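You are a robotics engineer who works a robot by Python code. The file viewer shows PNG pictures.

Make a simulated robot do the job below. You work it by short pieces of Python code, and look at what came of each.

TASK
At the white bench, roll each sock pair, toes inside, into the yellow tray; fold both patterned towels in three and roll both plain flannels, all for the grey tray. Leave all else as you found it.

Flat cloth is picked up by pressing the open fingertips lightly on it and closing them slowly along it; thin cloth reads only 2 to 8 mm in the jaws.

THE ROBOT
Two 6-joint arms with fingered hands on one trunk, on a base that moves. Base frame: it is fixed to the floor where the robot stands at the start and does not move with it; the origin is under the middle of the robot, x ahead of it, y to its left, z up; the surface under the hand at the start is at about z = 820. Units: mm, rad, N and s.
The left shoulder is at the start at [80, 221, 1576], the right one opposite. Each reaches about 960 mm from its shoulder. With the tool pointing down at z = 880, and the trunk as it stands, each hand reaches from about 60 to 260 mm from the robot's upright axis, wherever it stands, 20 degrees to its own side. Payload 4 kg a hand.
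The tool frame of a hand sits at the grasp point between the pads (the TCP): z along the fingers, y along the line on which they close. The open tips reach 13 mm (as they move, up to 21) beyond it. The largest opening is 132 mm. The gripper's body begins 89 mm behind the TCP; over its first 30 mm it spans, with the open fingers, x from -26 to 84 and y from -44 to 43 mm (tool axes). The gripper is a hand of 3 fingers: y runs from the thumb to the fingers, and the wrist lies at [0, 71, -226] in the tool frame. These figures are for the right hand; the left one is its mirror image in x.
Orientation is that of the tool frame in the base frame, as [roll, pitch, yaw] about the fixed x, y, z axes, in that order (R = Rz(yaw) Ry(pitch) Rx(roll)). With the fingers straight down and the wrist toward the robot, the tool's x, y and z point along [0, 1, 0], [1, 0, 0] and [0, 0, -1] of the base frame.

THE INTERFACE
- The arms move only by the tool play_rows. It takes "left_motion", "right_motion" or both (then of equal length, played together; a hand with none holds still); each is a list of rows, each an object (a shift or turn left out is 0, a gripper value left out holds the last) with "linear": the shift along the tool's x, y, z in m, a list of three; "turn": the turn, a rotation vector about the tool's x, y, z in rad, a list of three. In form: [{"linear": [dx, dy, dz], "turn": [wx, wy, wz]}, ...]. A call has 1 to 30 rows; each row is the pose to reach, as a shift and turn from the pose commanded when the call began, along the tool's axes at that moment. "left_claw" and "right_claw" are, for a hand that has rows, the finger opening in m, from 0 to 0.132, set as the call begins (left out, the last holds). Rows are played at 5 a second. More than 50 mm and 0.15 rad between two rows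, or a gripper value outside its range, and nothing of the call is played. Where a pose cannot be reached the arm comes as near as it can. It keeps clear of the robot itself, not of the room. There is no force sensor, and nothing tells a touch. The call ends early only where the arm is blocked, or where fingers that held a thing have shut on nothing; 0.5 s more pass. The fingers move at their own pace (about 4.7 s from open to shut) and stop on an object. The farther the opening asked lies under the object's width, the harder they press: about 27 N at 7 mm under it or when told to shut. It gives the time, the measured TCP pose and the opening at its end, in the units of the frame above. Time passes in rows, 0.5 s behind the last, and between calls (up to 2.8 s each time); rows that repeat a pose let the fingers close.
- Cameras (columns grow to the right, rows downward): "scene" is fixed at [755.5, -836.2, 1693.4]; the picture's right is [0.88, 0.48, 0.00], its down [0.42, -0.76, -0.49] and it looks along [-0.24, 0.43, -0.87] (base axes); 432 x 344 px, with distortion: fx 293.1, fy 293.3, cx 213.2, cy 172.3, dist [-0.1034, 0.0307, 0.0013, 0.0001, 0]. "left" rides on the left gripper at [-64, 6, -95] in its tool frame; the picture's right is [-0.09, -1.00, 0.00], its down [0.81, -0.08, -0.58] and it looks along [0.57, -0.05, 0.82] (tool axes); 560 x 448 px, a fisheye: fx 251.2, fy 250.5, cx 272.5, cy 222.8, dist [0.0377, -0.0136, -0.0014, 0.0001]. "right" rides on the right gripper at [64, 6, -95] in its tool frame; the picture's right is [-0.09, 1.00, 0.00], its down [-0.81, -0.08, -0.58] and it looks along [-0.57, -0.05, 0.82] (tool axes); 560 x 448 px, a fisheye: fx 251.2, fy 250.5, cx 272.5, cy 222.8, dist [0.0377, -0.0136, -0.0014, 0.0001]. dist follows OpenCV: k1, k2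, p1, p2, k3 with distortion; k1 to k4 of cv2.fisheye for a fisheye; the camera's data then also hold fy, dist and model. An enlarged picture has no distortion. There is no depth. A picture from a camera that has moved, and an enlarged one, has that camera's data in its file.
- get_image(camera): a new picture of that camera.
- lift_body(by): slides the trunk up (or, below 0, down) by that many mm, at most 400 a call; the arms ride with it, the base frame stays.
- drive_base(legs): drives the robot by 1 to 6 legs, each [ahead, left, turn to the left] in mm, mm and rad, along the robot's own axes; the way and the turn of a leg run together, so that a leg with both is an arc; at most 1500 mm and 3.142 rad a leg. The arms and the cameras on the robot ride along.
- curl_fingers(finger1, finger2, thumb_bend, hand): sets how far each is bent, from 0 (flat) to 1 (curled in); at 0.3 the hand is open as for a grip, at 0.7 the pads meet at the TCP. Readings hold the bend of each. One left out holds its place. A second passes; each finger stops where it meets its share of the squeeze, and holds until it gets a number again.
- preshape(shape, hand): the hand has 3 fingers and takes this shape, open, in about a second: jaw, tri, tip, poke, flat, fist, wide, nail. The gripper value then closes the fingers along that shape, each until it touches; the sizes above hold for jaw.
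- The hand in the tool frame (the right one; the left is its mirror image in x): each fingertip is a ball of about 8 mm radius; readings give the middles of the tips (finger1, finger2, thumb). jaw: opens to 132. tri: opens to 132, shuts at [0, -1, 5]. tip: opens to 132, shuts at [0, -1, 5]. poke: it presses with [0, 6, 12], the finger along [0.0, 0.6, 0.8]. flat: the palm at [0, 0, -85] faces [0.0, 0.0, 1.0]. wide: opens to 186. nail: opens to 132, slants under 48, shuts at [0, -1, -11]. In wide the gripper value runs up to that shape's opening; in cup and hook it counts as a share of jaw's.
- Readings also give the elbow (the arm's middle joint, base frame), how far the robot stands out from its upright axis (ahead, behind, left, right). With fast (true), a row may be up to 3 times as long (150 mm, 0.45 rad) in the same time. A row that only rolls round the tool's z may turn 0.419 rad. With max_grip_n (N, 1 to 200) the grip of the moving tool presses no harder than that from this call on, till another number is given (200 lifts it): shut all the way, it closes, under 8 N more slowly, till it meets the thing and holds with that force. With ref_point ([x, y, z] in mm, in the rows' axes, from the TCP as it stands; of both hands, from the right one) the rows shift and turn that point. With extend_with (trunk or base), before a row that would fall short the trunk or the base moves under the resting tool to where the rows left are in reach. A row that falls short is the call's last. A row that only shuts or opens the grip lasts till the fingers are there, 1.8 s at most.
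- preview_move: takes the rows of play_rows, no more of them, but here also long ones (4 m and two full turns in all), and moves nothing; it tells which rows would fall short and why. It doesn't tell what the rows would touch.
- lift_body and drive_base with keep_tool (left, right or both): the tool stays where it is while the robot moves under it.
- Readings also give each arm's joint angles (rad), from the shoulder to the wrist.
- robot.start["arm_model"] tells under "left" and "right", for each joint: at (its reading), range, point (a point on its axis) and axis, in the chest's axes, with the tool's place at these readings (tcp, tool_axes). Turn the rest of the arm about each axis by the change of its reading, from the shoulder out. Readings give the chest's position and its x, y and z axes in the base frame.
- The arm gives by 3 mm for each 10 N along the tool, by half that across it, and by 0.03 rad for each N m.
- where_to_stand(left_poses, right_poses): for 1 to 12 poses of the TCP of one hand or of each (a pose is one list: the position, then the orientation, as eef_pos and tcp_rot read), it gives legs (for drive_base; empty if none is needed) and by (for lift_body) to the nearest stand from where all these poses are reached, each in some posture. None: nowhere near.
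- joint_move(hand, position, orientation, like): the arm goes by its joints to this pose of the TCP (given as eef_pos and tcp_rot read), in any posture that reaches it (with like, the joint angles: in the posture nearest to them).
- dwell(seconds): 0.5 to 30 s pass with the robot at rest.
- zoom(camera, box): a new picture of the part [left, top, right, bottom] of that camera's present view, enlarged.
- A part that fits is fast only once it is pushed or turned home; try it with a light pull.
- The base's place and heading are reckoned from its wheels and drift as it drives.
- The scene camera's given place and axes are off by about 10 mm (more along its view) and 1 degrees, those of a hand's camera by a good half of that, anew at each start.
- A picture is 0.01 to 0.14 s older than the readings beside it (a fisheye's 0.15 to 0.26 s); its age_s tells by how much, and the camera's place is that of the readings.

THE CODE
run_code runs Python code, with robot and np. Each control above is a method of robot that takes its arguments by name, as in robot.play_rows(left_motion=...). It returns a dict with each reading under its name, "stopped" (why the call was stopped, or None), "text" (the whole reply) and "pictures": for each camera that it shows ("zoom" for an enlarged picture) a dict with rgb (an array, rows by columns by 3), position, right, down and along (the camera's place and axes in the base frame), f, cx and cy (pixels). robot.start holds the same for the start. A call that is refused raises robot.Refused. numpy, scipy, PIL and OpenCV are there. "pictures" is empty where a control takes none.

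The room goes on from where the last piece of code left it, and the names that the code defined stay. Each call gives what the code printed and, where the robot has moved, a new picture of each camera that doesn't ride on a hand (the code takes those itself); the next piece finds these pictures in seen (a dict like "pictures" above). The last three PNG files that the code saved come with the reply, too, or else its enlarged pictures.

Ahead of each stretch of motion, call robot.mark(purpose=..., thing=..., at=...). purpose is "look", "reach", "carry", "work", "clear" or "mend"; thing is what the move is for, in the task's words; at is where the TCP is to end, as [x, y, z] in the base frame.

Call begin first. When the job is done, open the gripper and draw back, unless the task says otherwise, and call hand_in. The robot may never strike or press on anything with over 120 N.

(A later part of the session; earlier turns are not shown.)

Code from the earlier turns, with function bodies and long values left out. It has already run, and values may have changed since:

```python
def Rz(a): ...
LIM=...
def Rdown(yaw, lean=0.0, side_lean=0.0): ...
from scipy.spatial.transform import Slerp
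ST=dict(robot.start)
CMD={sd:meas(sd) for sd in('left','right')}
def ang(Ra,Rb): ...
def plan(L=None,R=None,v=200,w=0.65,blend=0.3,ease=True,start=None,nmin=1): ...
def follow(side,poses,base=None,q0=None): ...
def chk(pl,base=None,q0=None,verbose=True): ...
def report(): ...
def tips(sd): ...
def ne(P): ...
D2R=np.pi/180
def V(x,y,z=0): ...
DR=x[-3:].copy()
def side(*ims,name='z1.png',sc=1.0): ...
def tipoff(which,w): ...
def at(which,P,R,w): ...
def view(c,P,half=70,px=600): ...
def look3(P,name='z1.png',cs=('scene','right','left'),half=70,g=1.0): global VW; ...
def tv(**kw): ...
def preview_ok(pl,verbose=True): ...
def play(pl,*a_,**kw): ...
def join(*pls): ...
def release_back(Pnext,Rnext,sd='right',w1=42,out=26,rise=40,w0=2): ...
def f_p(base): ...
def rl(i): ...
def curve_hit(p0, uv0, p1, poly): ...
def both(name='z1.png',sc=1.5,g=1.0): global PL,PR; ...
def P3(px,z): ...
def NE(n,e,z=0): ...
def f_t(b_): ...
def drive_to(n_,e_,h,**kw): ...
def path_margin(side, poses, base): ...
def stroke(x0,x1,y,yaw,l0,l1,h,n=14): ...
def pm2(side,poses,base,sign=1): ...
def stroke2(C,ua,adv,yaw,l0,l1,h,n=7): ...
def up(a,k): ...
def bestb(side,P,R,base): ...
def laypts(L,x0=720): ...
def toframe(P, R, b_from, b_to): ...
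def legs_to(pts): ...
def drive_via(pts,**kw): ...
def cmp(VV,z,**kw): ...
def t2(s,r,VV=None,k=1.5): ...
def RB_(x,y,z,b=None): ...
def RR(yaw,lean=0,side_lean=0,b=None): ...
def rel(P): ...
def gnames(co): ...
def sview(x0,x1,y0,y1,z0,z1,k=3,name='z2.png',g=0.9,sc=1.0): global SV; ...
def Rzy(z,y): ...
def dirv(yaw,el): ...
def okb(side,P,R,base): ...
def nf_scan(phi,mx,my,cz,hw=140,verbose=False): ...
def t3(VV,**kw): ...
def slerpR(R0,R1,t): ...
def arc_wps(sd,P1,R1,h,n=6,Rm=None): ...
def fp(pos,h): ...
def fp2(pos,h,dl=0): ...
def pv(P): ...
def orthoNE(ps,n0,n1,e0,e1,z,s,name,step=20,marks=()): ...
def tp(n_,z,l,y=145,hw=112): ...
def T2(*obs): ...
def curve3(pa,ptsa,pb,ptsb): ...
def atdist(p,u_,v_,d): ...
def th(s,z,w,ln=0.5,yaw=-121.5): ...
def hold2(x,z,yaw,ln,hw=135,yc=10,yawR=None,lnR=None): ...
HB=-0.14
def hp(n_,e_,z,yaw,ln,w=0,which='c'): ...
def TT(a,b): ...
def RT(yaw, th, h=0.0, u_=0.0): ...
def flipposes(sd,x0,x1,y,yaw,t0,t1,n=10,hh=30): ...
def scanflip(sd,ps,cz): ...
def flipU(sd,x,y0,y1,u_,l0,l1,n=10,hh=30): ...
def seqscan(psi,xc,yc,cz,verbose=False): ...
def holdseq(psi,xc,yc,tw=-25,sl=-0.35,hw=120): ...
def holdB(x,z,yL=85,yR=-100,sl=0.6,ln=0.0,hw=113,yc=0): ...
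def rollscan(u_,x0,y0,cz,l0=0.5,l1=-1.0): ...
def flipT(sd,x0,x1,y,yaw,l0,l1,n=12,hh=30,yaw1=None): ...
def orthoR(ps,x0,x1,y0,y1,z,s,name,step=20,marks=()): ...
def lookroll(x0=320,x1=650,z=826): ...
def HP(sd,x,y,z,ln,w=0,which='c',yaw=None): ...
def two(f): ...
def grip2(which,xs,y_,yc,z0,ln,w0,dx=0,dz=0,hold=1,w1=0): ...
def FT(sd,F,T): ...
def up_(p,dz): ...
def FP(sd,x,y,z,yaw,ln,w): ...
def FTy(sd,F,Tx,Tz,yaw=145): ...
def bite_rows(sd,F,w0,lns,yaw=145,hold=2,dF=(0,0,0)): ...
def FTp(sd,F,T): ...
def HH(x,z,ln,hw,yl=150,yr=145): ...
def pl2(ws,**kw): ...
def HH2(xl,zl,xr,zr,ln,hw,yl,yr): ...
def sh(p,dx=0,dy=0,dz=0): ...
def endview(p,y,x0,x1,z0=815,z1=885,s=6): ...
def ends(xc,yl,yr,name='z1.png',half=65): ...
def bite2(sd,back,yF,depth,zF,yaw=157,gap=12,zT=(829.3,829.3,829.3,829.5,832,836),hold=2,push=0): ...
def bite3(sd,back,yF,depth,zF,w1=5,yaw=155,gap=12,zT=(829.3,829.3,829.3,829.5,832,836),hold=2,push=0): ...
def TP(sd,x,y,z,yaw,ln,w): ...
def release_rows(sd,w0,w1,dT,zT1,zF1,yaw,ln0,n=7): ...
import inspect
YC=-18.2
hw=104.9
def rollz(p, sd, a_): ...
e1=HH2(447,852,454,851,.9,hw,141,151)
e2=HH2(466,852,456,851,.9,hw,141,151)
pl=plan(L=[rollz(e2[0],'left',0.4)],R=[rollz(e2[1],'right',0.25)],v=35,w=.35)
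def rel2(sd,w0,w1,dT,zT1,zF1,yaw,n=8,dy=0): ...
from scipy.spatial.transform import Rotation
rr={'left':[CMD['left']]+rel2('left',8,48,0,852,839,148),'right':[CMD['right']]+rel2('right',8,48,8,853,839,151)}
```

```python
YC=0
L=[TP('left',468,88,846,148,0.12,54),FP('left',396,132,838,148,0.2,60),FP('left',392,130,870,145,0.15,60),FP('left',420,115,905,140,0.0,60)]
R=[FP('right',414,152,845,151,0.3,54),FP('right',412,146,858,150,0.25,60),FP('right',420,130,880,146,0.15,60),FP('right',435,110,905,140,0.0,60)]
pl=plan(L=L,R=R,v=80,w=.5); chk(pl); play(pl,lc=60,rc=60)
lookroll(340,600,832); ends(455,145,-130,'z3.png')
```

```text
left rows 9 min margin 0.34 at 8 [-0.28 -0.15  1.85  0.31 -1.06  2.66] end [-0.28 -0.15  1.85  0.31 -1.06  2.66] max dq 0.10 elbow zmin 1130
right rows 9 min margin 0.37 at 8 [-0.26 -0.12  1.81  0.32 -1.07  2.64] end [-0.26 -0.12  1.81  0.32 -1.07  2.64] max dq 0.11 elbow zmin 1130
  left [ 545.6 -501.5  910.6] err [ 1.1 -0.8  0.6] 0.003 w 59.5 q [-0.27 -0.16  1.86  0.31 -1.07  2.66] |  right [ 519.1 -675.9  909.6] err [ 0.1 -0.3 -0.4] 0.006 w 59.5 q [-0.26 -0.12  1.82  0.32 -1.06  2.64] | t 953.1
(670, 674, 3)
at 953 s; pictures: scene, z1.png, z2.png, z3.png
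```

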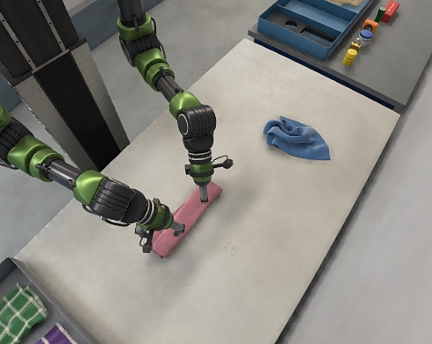

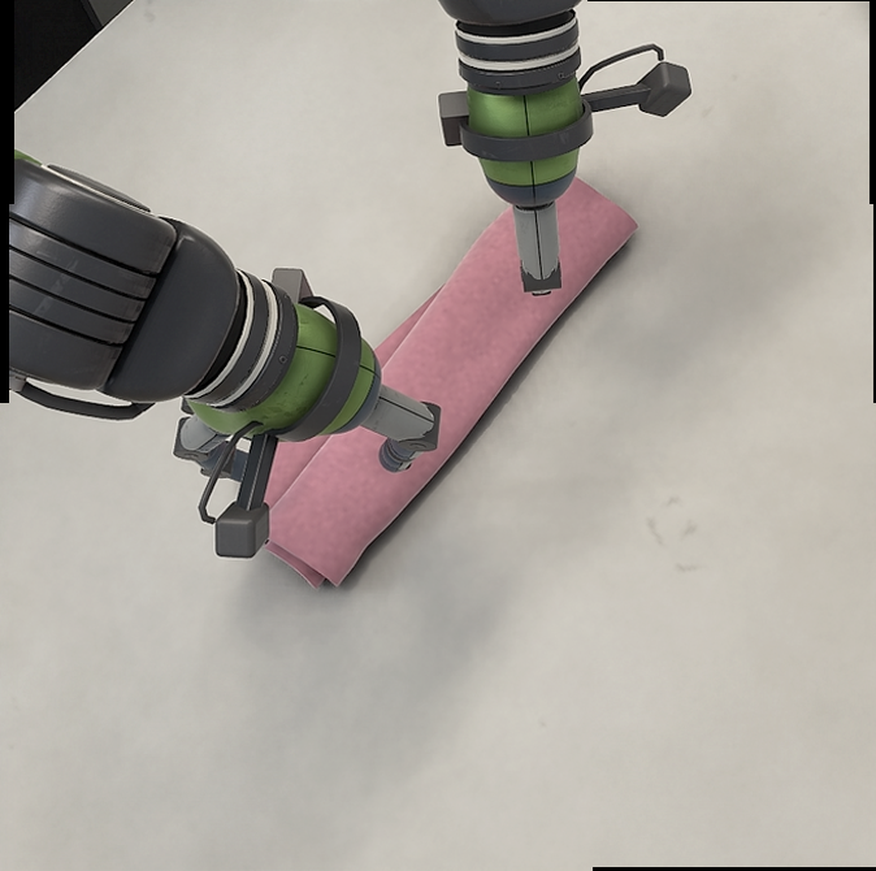

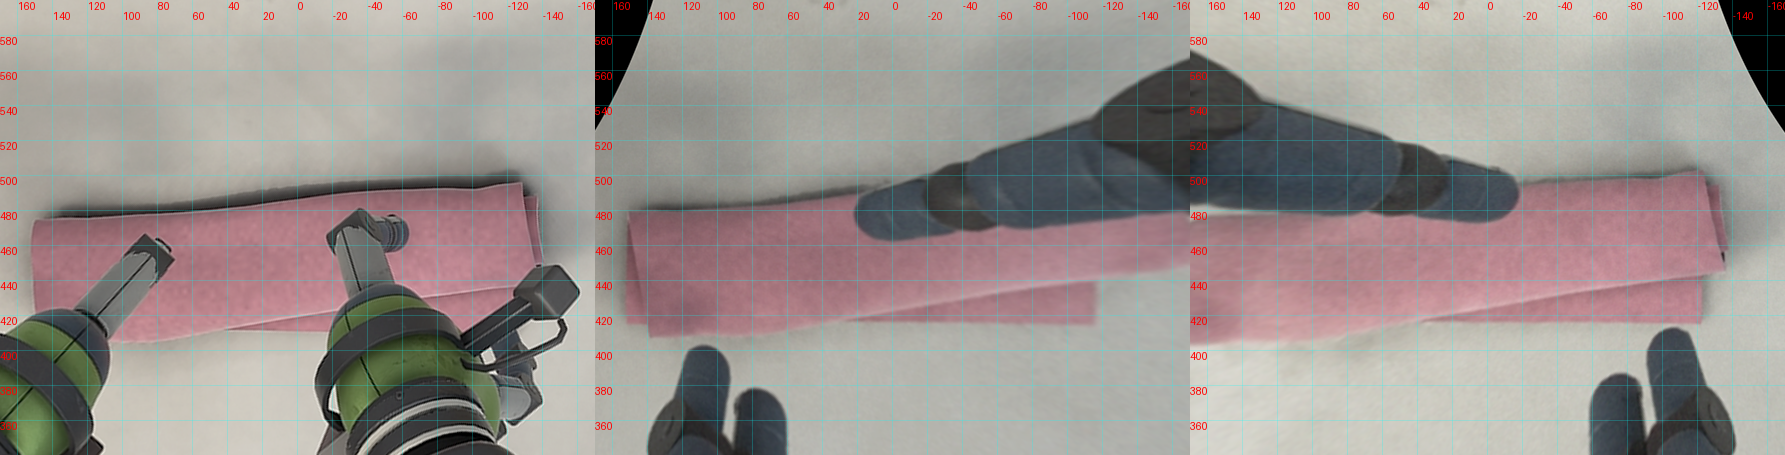

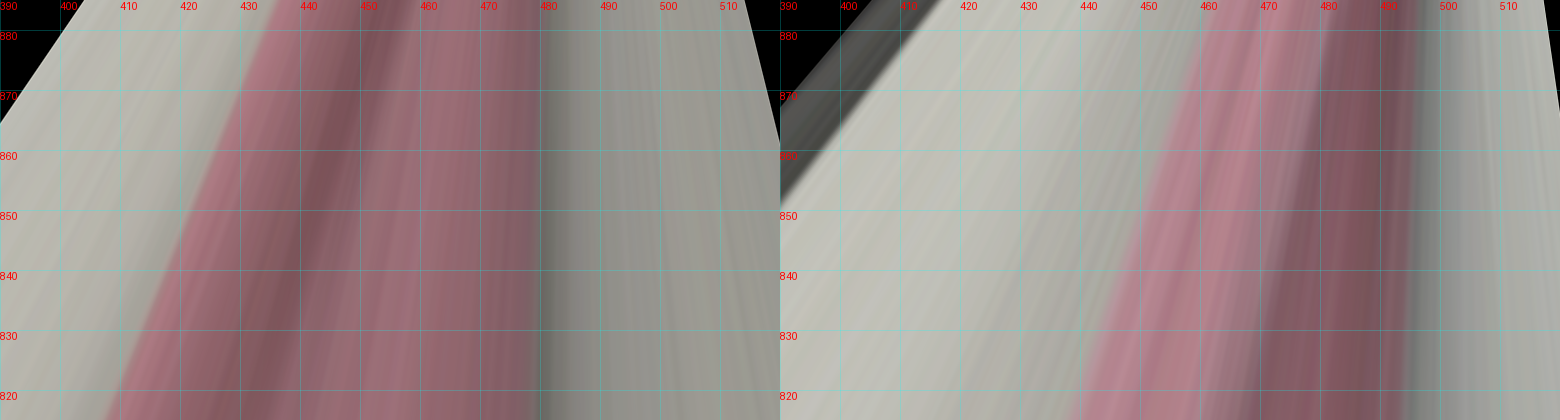

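```python
bx,by,h_=ST['robot x, y, heading']
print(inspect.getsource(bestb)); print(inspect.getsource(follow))
for back in (0,60,120,170):
  for cz in (1507,1560,1442):
    b=(bx-back*np.cos(h_),by-back*np.sin(h_),h_,cz); s=''
    for yaw in (150,156,162,168):
        m=[]
        for ln in (-0.1,0.9):
            P,R_=at('c',RB_(452,92,835 if ln<0 else 850),RR(yaw,ln),0)
            r_=bestb('left',P,R_,b); m.append(r_[0] if r_ is not None else -9)
        s+=' | %d: %.2f %.2f'%(yaw,m[0],m[1])
    print(back,cz,s)
```

```text
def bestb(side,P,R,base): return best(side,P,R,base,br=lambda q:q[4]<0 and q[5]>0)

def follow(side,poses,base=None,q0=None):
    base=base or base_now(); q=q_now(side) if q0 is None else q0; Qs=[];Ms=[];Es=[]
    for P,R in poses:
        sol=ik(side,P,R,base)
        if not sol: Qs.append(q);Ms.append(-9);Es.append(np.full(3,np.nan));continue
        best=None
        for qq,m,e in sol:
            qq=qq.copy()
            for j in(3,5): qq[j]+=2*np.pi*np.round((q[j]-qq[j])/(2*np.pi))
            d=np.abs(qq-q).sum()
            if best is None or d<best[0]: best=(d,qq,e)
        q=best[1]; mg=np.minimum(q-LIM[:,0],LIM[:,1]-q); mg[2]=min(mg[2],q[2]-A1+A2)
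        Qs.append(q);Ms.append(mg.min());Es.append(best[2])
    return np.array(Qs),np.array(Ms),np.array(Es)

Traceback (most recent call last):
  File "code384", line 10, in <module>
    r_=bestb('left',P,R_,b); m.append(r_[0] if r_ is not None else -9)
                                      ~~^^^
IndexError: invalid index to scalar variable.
at 953 s; pictures: none, as the robot has not moved
```

```python
print(LIM)
for back in (0,60,120,170,220):
  for cz in (1507,1560,1442):
    b=(bx-back*np.cos(h_),by-back*np.sin(h_),h_,cz); s=''
    for yaw in (150,156,162,168):
        m=[]
        for ln in (-0.1,0.5,0.9):
            P,R_=at('c',RB_(452,92,835 if ln<0 else 850),RR(yaw,ln),0)
            m.append(bestb('left',P,R_,b))
        s+=' | %d: %.2f %.2f %.2f'%(yaw,*m)
    print(back,cz,s)
```

```text
[[-1.8675   1.8675 ]
 [-1.15192  2.16421]
 [ 0.03491  2.56563]
 [-2.86234  2.86234]
 [-2.00713  2.00713]
 [-3.00197  3.00197]]
0 1507  | 150: 0.13 0.80 0.43 | 156: -0.02 0.77 0.07 | 162: -1.00 -1.00 -1.00 | 168: -1.00 -1.00 -1.00
0 1560  | 150: 0.16 0.87 0.31 | 156: -0.00 0.86 0.00 | 162: -1.00 -1.00 -1.00 | 168: -1.00 -1.00 -1.00
0 1442  | 150: 0.10 0.67 0.61 | 156: -0.03 0.33 0.21 | 162: -1.00 -1.00 -1.00 | 168: -1.00 -1.00 -1.00
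60 1507  | 150: 0.19 0.95 0.49 | 156: 0.04 0.82 0.19 | 162: -0.11 0.10 -0.19 | 168: -1.00 -1.00 -1.00
60 1560  | 150: 0.23 1.01 0.35 | 156: 0.07 1.00 0.09 | 162: -0.10 0.83 -0.21 | 168: -1.00 -1.00 -1.00
60 1442  | 150: 0.15 0.73 0.71 | 156: 0.02 0.42 0.39 | 162: -0.11 -0.03 -0.14 | 168: -1.00 -1.00 -1.00
120 1507  | 150: 0.24 1.11 0.51 | 156: 0.09 0.89 0.26 | 162: -0.06 0.36 -0.08 | 168: -1.00 -1.00 -1.00
120 1560  | 150: 0.31 0.93 0.36 | 156: 0.13 0.95 0.13 | 162: -0.04 0.96 -0.13 | 168: -1.00 -1.00 -1.00
120 1442  | 150: 0.19 0.75 0.76 | 156: 0.06 0.49 0.50 | 162: -0.07 0.10 0.05 | 168: -1.00 -1.00 -1.00
170 1507  | 150: 0.30 1.02 0.50 | 156: 0.14 0.99 0.28 | 162: -0.02 0.55 -0.02 | 168: -1.00 -1.00 -1.00
170 1560  | 150: 0.35 0.74 0.27 | 156: 0.22 0.77 0.13 | 162: 0.02 0.78 -0.10 | 168: -1.00 -1.00 -1.00
170 1442  | 150: 0.23 0.79 0.76 | 156: 0.10 0.55 0.54 | 162: -0.04 0.19 0.14 | 168: -1.00 -1.00 -1.00
220 1507  | 150: 0.30 0.81 0.46 | 156: 0.22 0.84 0.26 | 162: 0.04 0.83 0.00 | 168: -1.00 -1.00 -1.00
220 1560  | 150: -1.00 0.45 -1.00 | 156: -1.00 0.50 -1.00 | 162: -1.00 0.50 -1.00 | 168: -1.00 -1.00 -1.00
220 1442  | 150: 0.28 0.86 0.73 | 156: 0.14 0.63 0.53 | 162: -0.00 0.28 0.19 | 168: -1.00 -1.00 -1.00
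at 953 s; pictures: none, as the robot has not moved
```

```python
YC=0; yw=151
robot.mark(purpose='reach',thing='pink flannel',at=[float(v) for v in RB_(455,12,834)])
G={'left':(497,76,66),'right':(510,52,44)}   # thumb x, thumb |y| at start, (unused)
W0=102; zT=831.5; zF=836.5
def gp(sd,f,w1=24):
    w=W0+(w1-W0)*f; tx,ty,_=G[sd]
    return TP(sd,tx-8*f,ty+10*f,zT+1*f,yw,np.arcsin((zT+f-zF)/(w+16.5)),w)
pl=plan(L=[up_(gp('left',0),45),gp('left',0)],R=[up_(gp('right',0),45),gp('right',0)],v=50,w=.5); chk(pl)
n=15
rows={sd:[gp(sd,i/n) for i in range(1,n+1)]+[gp(sd,1)] for sd in G}; chk(rows)
for sd in G:
    for f in (0,1):
        P,R_=gp(sd,f); w=W0+(24-W0)*f; print(sd,rel(P).round(0),rel(P+R_@tipoff('f',w)).round(0),rel(P+R_@tipoff('t',w)).round(0))
play(pl,lc=W0,rc=W0)
both('z1.png',1.3)
```

```text
left rows 10 min margin 0.14 at 4 [-0.28 -0.16  1.76  0.17 -0.97  2.87] end [-0.28 -0.15  1.64  0.18 -0.86  2.85] max dq 0.07 elbow zmin 1130
right rows 10 min margin 0.09 at 5 [-0.32 -0.11  1.69  0.14 -0.94  2.91] end [-0.32 -0.1   1.6   0.15 -0.86  2.89] max dq 0.09 elbow zmin 1130
left rows 16 min margin 0.12 at 14 [-0.3  -0.04  1.54  0.15 -0.92  2.88] end [-0.3  -0.04  1.54  0.15 -0.92  2.88] max dq 0.01 elbow zmin 1130
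right rows 16 min margin 0.09 at 14 [-0.33  0.01  1.49  0.13 -0.91  2.91] end [-0.33  0.01  1.49  0.13 -0.91  2.91] max dq 0.01 elbow zmin 1130
left [445. 105. 839.] [393. 133. 836.] [497.  76. 832.]
left [472.  96. 839.] [454. 106. 836.] [489.  86. 832.]
right [458. -81. 839.] [ 406. -109.  836.] [510. -52. 832.]
right [485. -72. 839.] [467. -82. 836.] [502. -62. 832.]
  left [ 544.2 -486.7  838.5] err [ 0.3 -0.7 -0. ] 0.004 w 102.7 q [-0.28 -0.15  1.65  0.18 -0.86  2.85] |  right [ 515.3 -669.8  838. ] err [ 1.  -0.2 -0.5] 0.008 w 103.2 q [-0.33 -0.1   1.6   0.15 -0.84  2.9 ] | t 955.7
at 956 s; pictures: scene, z1.png
```

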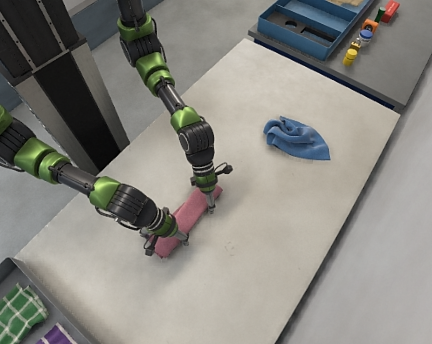

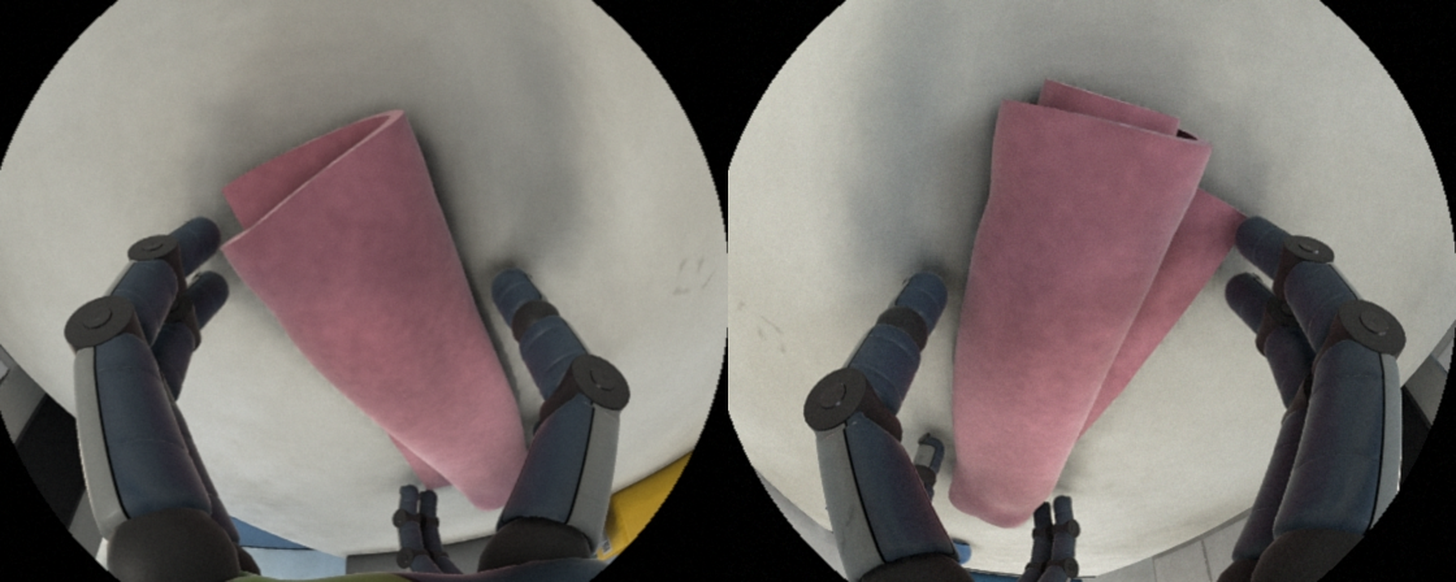

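```python
robot.mark(purpose='work',thing='pink flannel',at=[float(v) for v in RB_(475,12,839)])
k=11; wk=W0+(24-W0)*k/n; print(wk)
play({sd:rows[sd][:k] for sd in rows},lc=wk,rc=wk)
lookroll(340,600,835); both('z3.png',1.3)
for sd in ('left','right'): print([rel(t).round(1) for t in tips(sd)])
```

```text
44.8
  left [ 561.7 -497.4  839. ] err [ 0.5 -0.6  0.1] 0.008 w 20.9 q [-0.29 -0.08  1.59  0.15 -0.89  2.87] |  right [ 535.2 -667.8  839.2] err [ 0.6 -0.3  0.3] 0.005 w 21.8 q [-0.33 -0.03  1.54  0.14 -0.88  2.91] | t 958.3
(670, 674, 3)
[array([455.6, 116.6, 835.7]), array([443.7,  95.9, 836. ]), array([480.3,  89. , 833.7])]
[array([469.5, -93. , 835.3]), array([456.4, -72.4, 835.4]), array([494.4, -65. , 834.8])]
at 958 s; pictures: scene, z1.png, z2.png, z3.png
```

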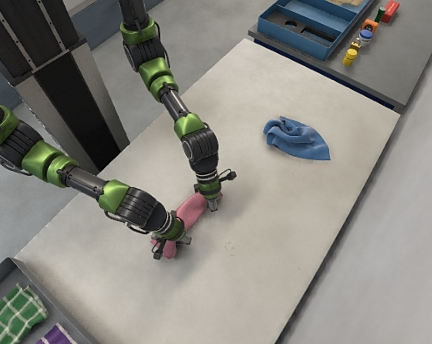

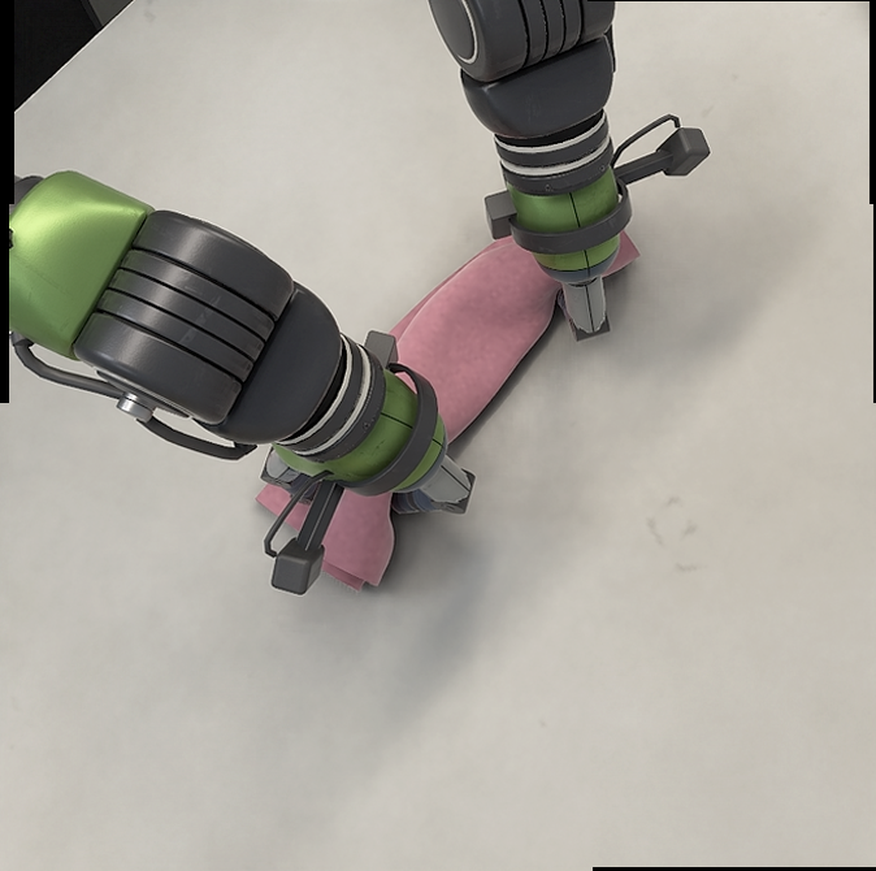

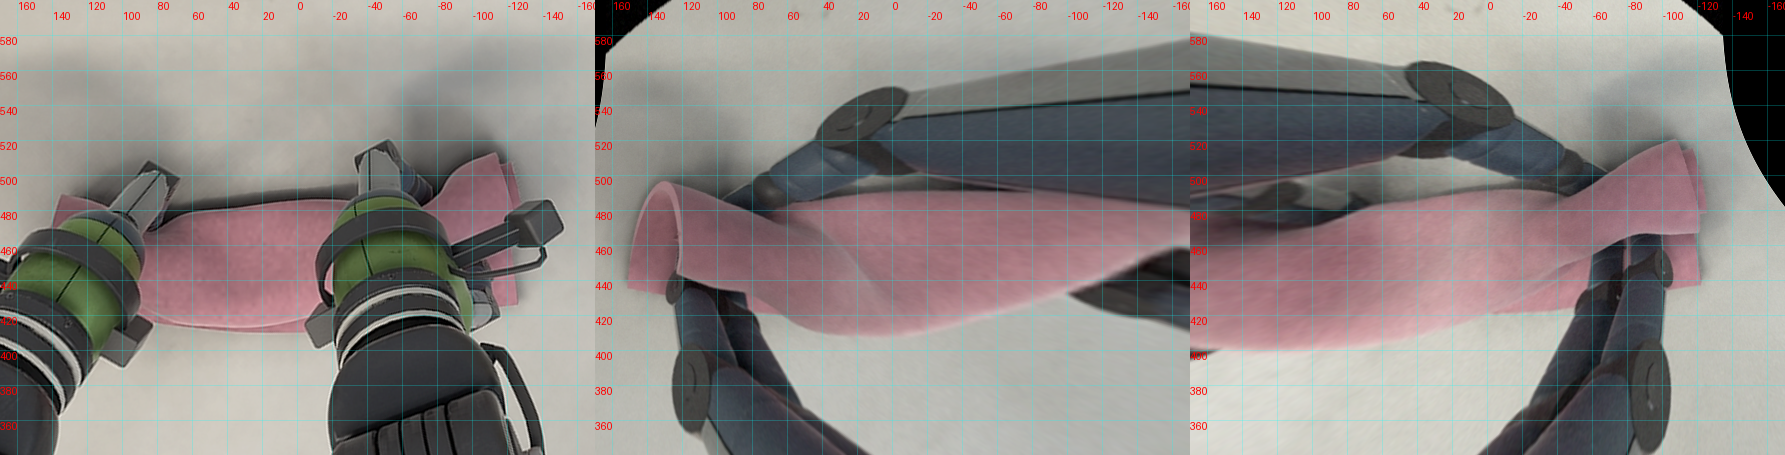

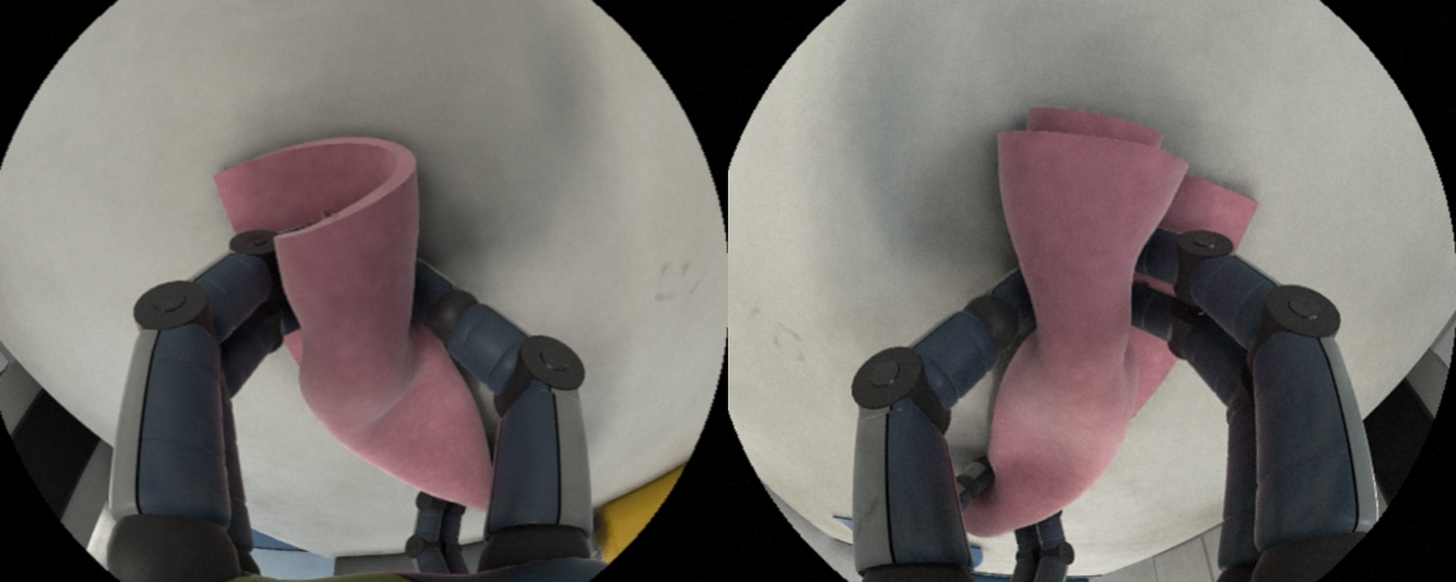

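```python
robot.mark(purpose='clear',thing='pink flannel',at=[float(v) for v in RB_(465,12,930)])
def op(sd,f):
    w=22+(78-22)*f; c={'left':(467,98),'right':(481,74)}[sd]; s_=1 if sd=='left' else -1
    return at('c',RB_(c[0]-6*f,s_*(c[1]+6*f),835+3*min(1,2*f)),RR(s_*yw,-0.05),w)
n=10
rows={sd:[CMD[sd]]+[op(sd,i/n) for i in range(1,n+1)] for sd in G}
p2=plan(L=[up_(op('left',1),45),sh(op('left',1),-10,25,95)],R=[up_(op('right',1),45),sh(op('right',1),-10,-25,95)],v=120,start={sd:rows[sd][-1] for sd in rows})
rows={sd:rows[sd]+p2[sd] for sd in rows}; chk(rows); play(rows,lc=78,rc=78)
lookroll(340,600,832); both('z3.png',1.3)
```

```text
left rows 18 min margin 0.14 at 0 [-0.29 -0.08  1.58  0.16 -0.89  2.86] end [-0.21 -0.15  1.94  0.19 -1.17  2.83] max dq 0.08 elbow zmin 1130
right rows 18 min margin 0.10 at 0 [-0.32 -0.03  1.53  0.14 -0.88  2.9 ] end [-0.25 -0.11  1.9   0.17 -1.16  2.86] max dq 0.08 elbow zmin 1130
  left [ 556.2 -464.7  938.4] err [ 0.9 -0.8  0.4] 0.004 w 78.7 q [-0.2  -0.16  1.95  0.19 -1.17  2.83] |  right [ 516.3 -695.1  937.7] err [ 0.6 -0.4 -0.3] 0.009 w 78.2 q [-0.25 -0.11  1.9   0.17 -1.15  2.87] | t 963.1
(670, 674, 3)
at 963 s; pictures: scene, z1.png, z2.png, z3.png
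```

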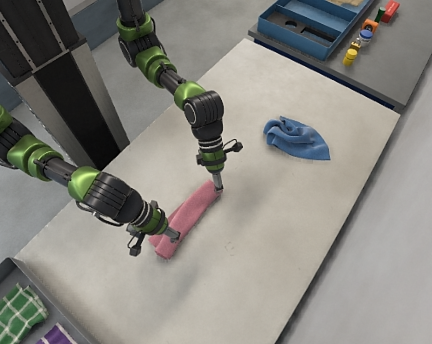

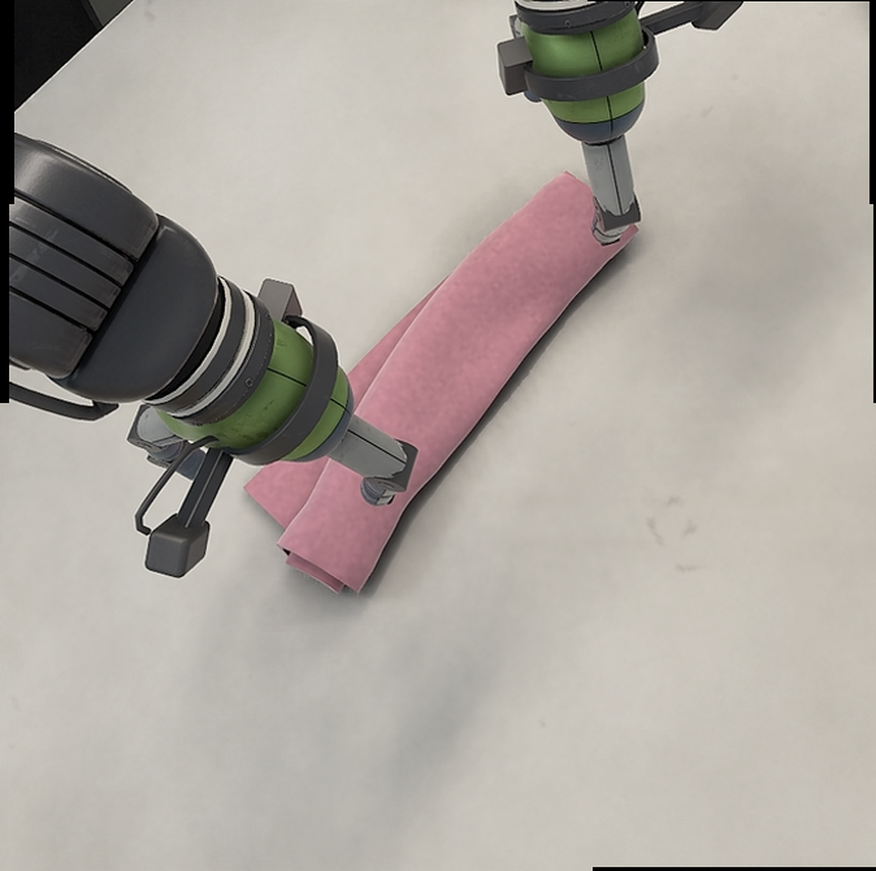

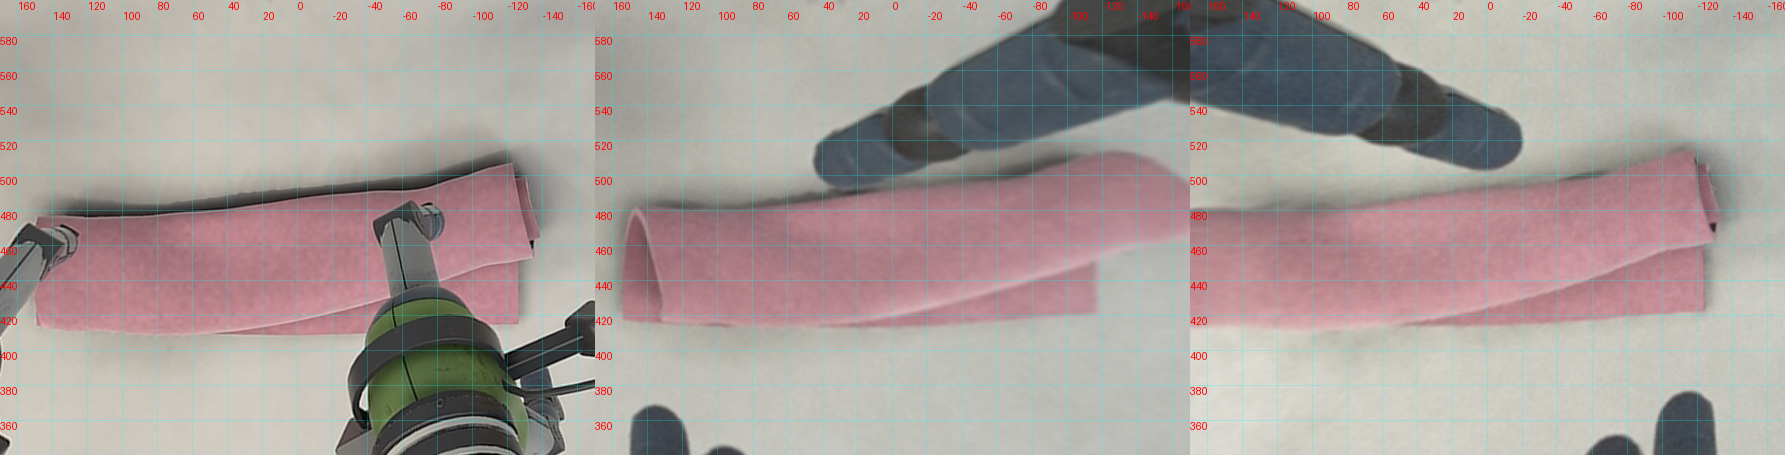

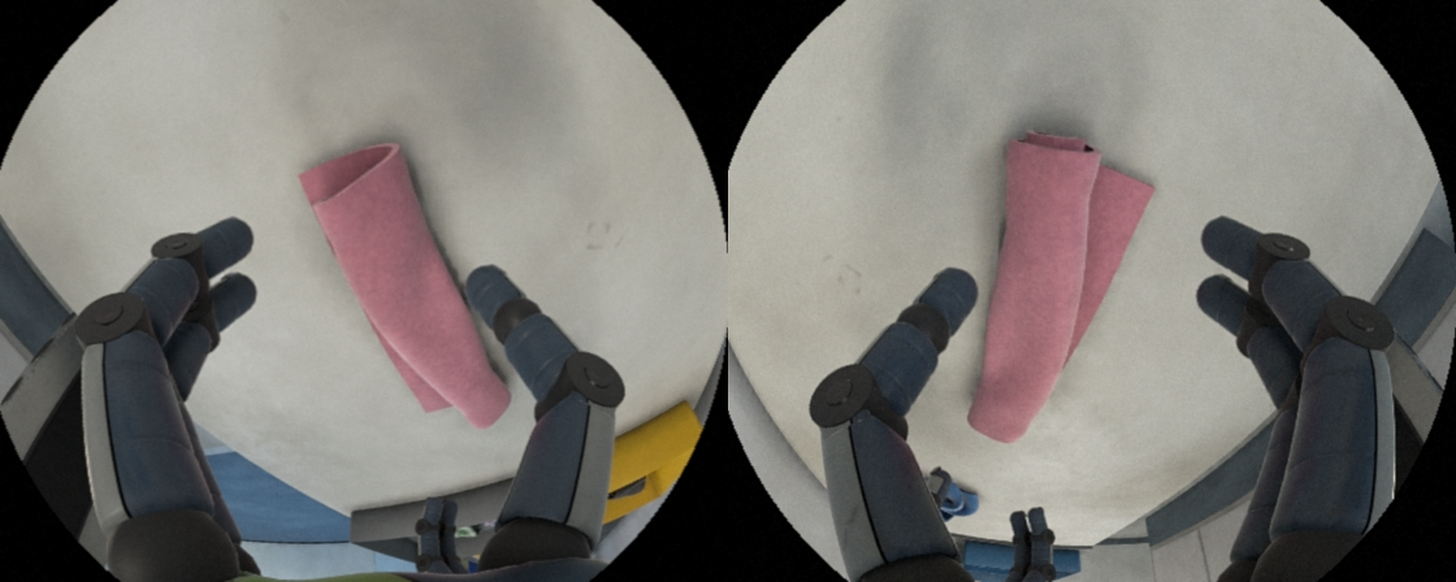

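```python
sview(560,900,-240,-10,820,860,k=6,name='z1.png',g=0.8,sc=1.5)
orthoNE([SV],560,920,-180,120,824,3,'z2.png')
print(DR, ST['robot x, y, heading'], ne(V(*ST['robot x, y, heading'][:2],0)))
a_=view('right',V(720,-120,830),150); b_=view('left',V(720,-120,830),150); side(a_,b_,name='z3.png',sc=1.3)
```

```text
(554, 707, 3)
[2.74116669 4.77093087 0.00841393] [86.7, -486.5, -0.23] [ 154. -470.]
at 963 s; pictures: z1.png, z2.png, z3.png
```

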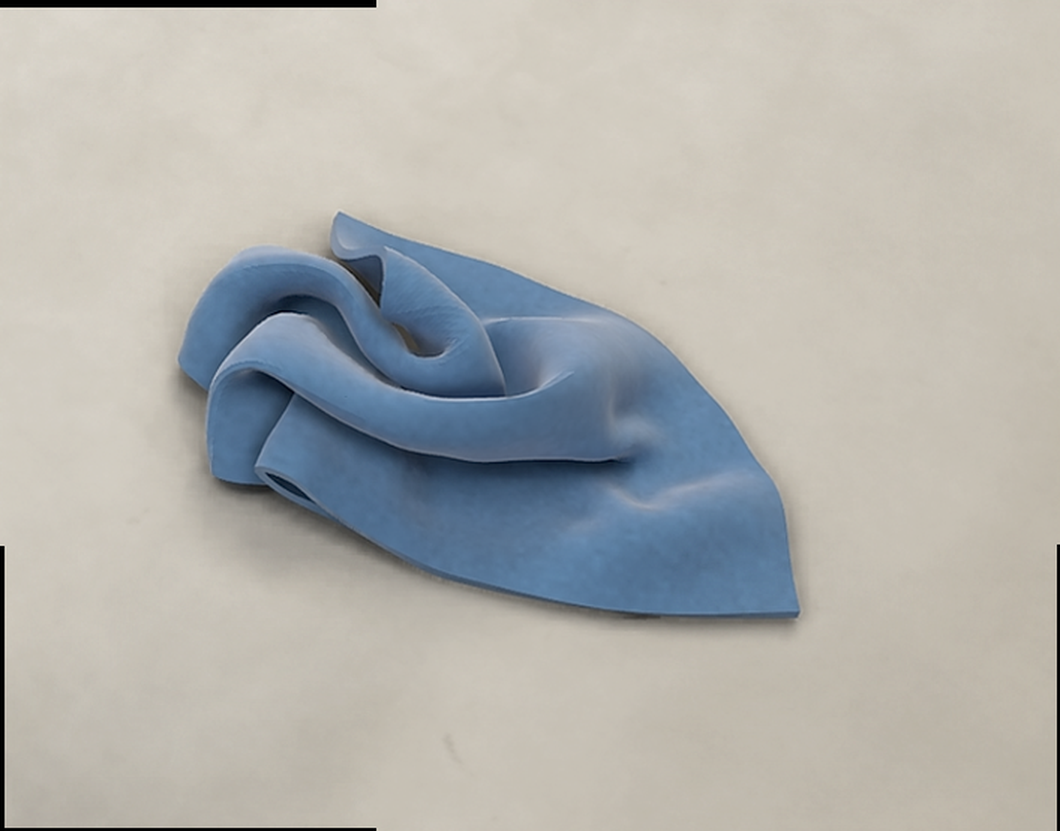

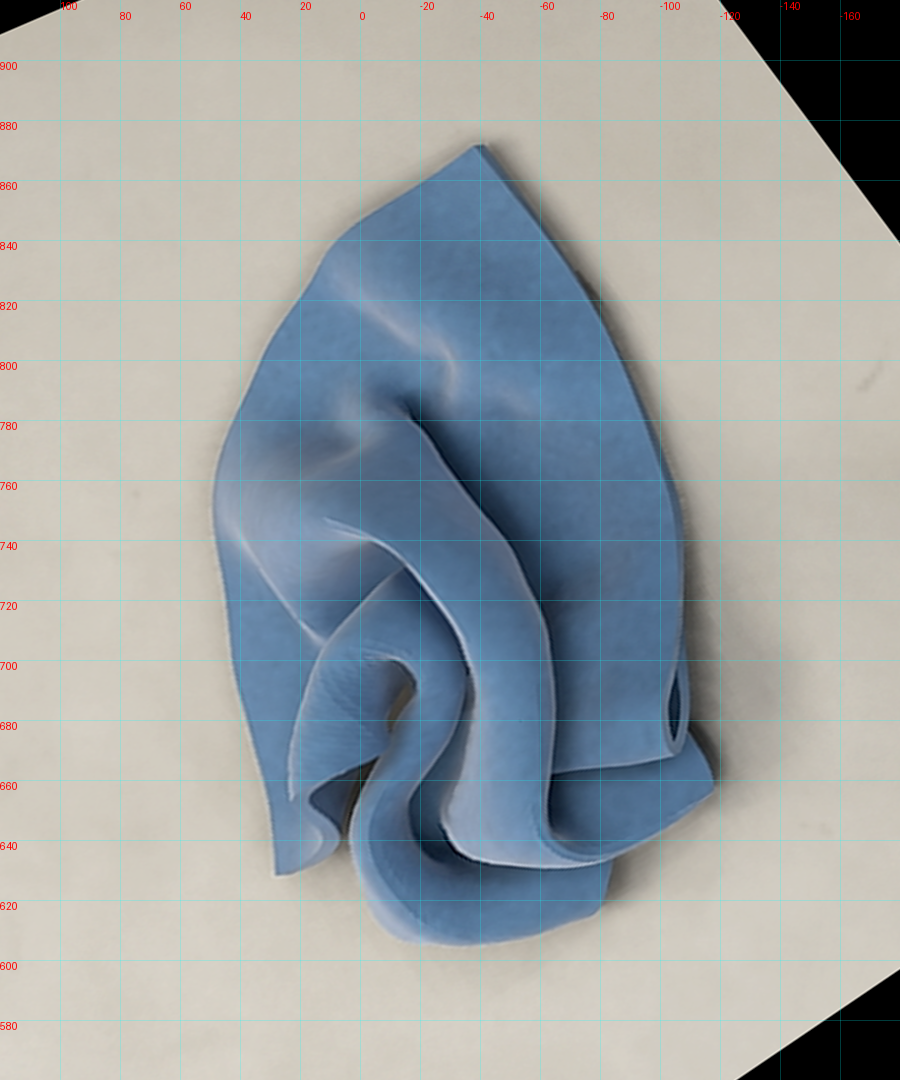

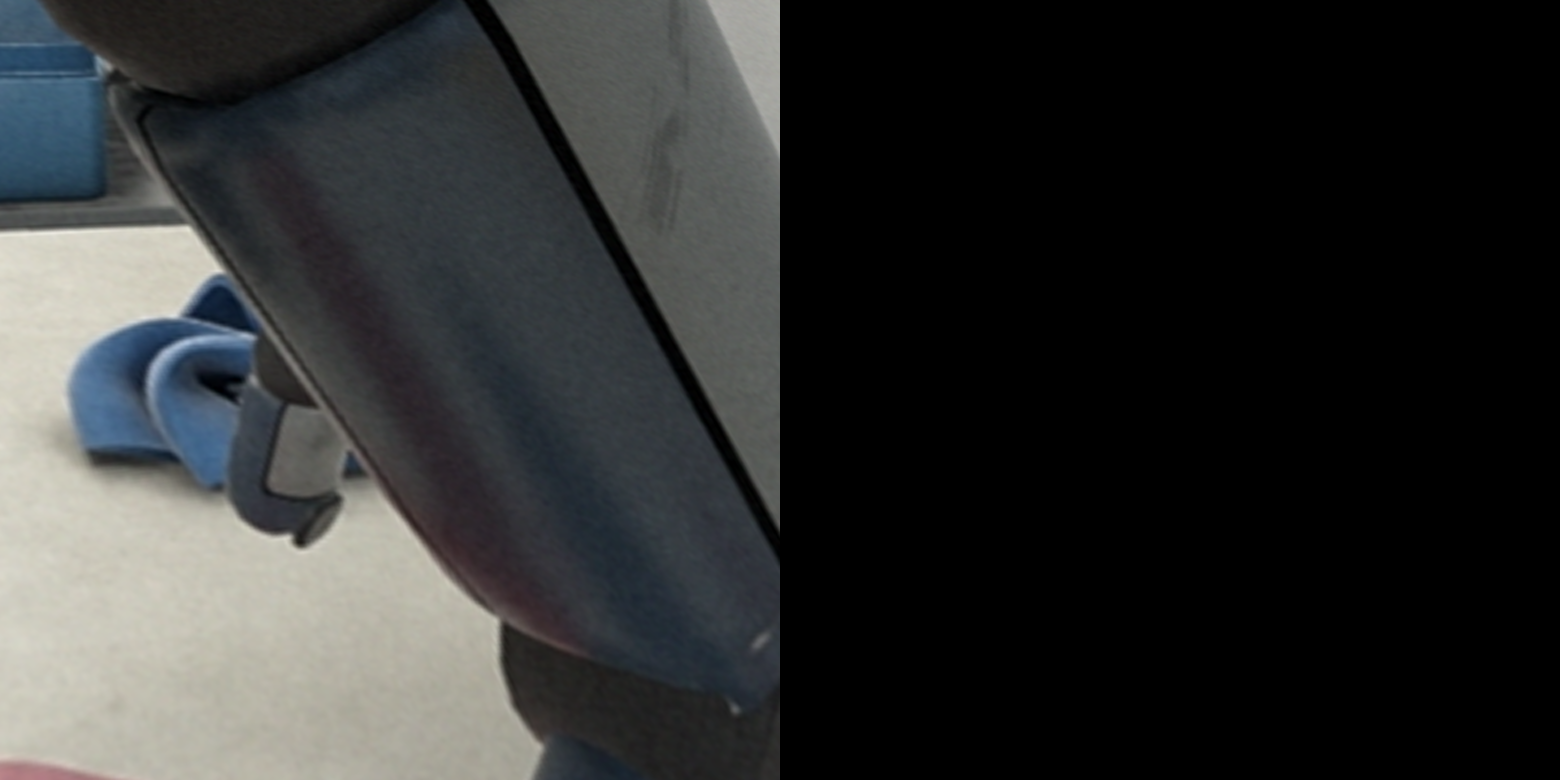

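```python
C1=NE(838,-33,830); C2=NE(640,25,832)
for (n_,e_,h2) in [(130,-160,0.1),(130,-200,0.2),(150,-200,0.2),(100,-160,0.1),(130,-250,0.3)]:
  for cz in (1507,1442):
    p=NE(n_,e_,0); b=(p[0],p[1],h2,cz)
    s='%s cz %d C1 rel %s C2 rel %s'%((n_,e_,h2),cz,(Rz(-h2)@(C1-p))[:2].round(0),(Rz(-h2)@(C2-p))[:2].round(0))
    s+=' R %.2f'%bestb('right',*at('c',C1,Rdown(-101*D2R+HB,0,0),0),b)
    for yw_ in (90,120,150,180): s+=' L%d %.2f'%(yw_,bestb('left',*at('c',C2,Rdown(yw_*D2R+HB,0,0),0),b))
    print(s)
```

```text
(130, -160, 0.1) cz 1507 C1 rel [718. -45.] C2 rel [539.  59.] R -1.00 L90 0.56 L120 0.86 L150 0.53 L180 -1.00
(130, -160, 0.1) cz 1442 C1 rel [718. -45.] C2 rel [539.  59.] R -1.00 L90 0.40 L120 0.70 L150 0.44 L180 -1.00
(130, -200, 0.2) cz 1507 C1 rel [723. -78.] C2 rel [556.  42.] R -1.00 L90 0.55 L120 0.84 L150 0.64 L180 -1.00
(130, -200, 0.2) cz 1442 C1 rel [723. -78.] C2 rel [556.  42.] R -1.00 L90 0.38 L120 0.68 L150 0.54 L180 -1.00
(150, -200, 0.2) cz 1507 C1 rel [704. -72.] C2 rel [537.  49.] R -1.00 L90 0.52 L120 0.82 L150 0.64 L180 -1.00
(150, -200, 0.2) cz 1442 C1 rel [704. -72.] C2 rel [537.  49.] R 0.36 L90 0.35 L120 0.66 L150 0.53 L180 -1.00
(100, -160, 0.1) cz 1507 C1 rel [747. -52.] C2 rel [568.  52.] R -1.00 L90 0.61 L120 0.85 L150 0.55 L180 -1.00
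(100, -160, 0.1) cz 1442 C1 rel [747. -52.] C2 rel [568.  52.] R -1.00 L90 0.43 L120 0.73 L150 0.45 L180 -1.00
(130, -250, 0.3) cz 1507 C1 rel [ 733. -105.] C2 rel [579.  32.] R -1.00 L90 0.42 L120 0.70 L150 0.78 L180 -0.01
(130, -250, 0.3) cz 1442 C1 rel [ 733. -105.] C2 rel [579.  32.] R -1.00 L90 0.37 L120 0.65 L150 0.66 L180 -0.03
at 963 s; pictures: none, as the robot has not moved
```

```python
robot.mark(purpose='reach',thing='blue flannel',at=[float(v) for v in NE(640,25,832)])
drive_via([(50,-100,HB)])
report()
look3(NE(650,15,835),'z1.png',half=60)
look3(NE(650,15,835),'z2.png',half=60,g=0.7)
both('z3.png',1.3)
```

```text
drive None [39.4, -98.2, -0.147] [ 53. -92.] 966.0
  left [498.1 -38.7 938.5] err [0. 0. 0.] 0.000 w 78.7 q [-0.2  -0.16  1.95  0.19 -1.17  2.83] |  right [ 477.3 -271.5  937.9] err [0. 0. 0.] 0.000 w 78.2 q [-0.25 -0.11  1.9   0.17 -1.15  2.87] | t 966.0
at 966 s; pictures: scene, z1.png, z2.png, z3.png
```

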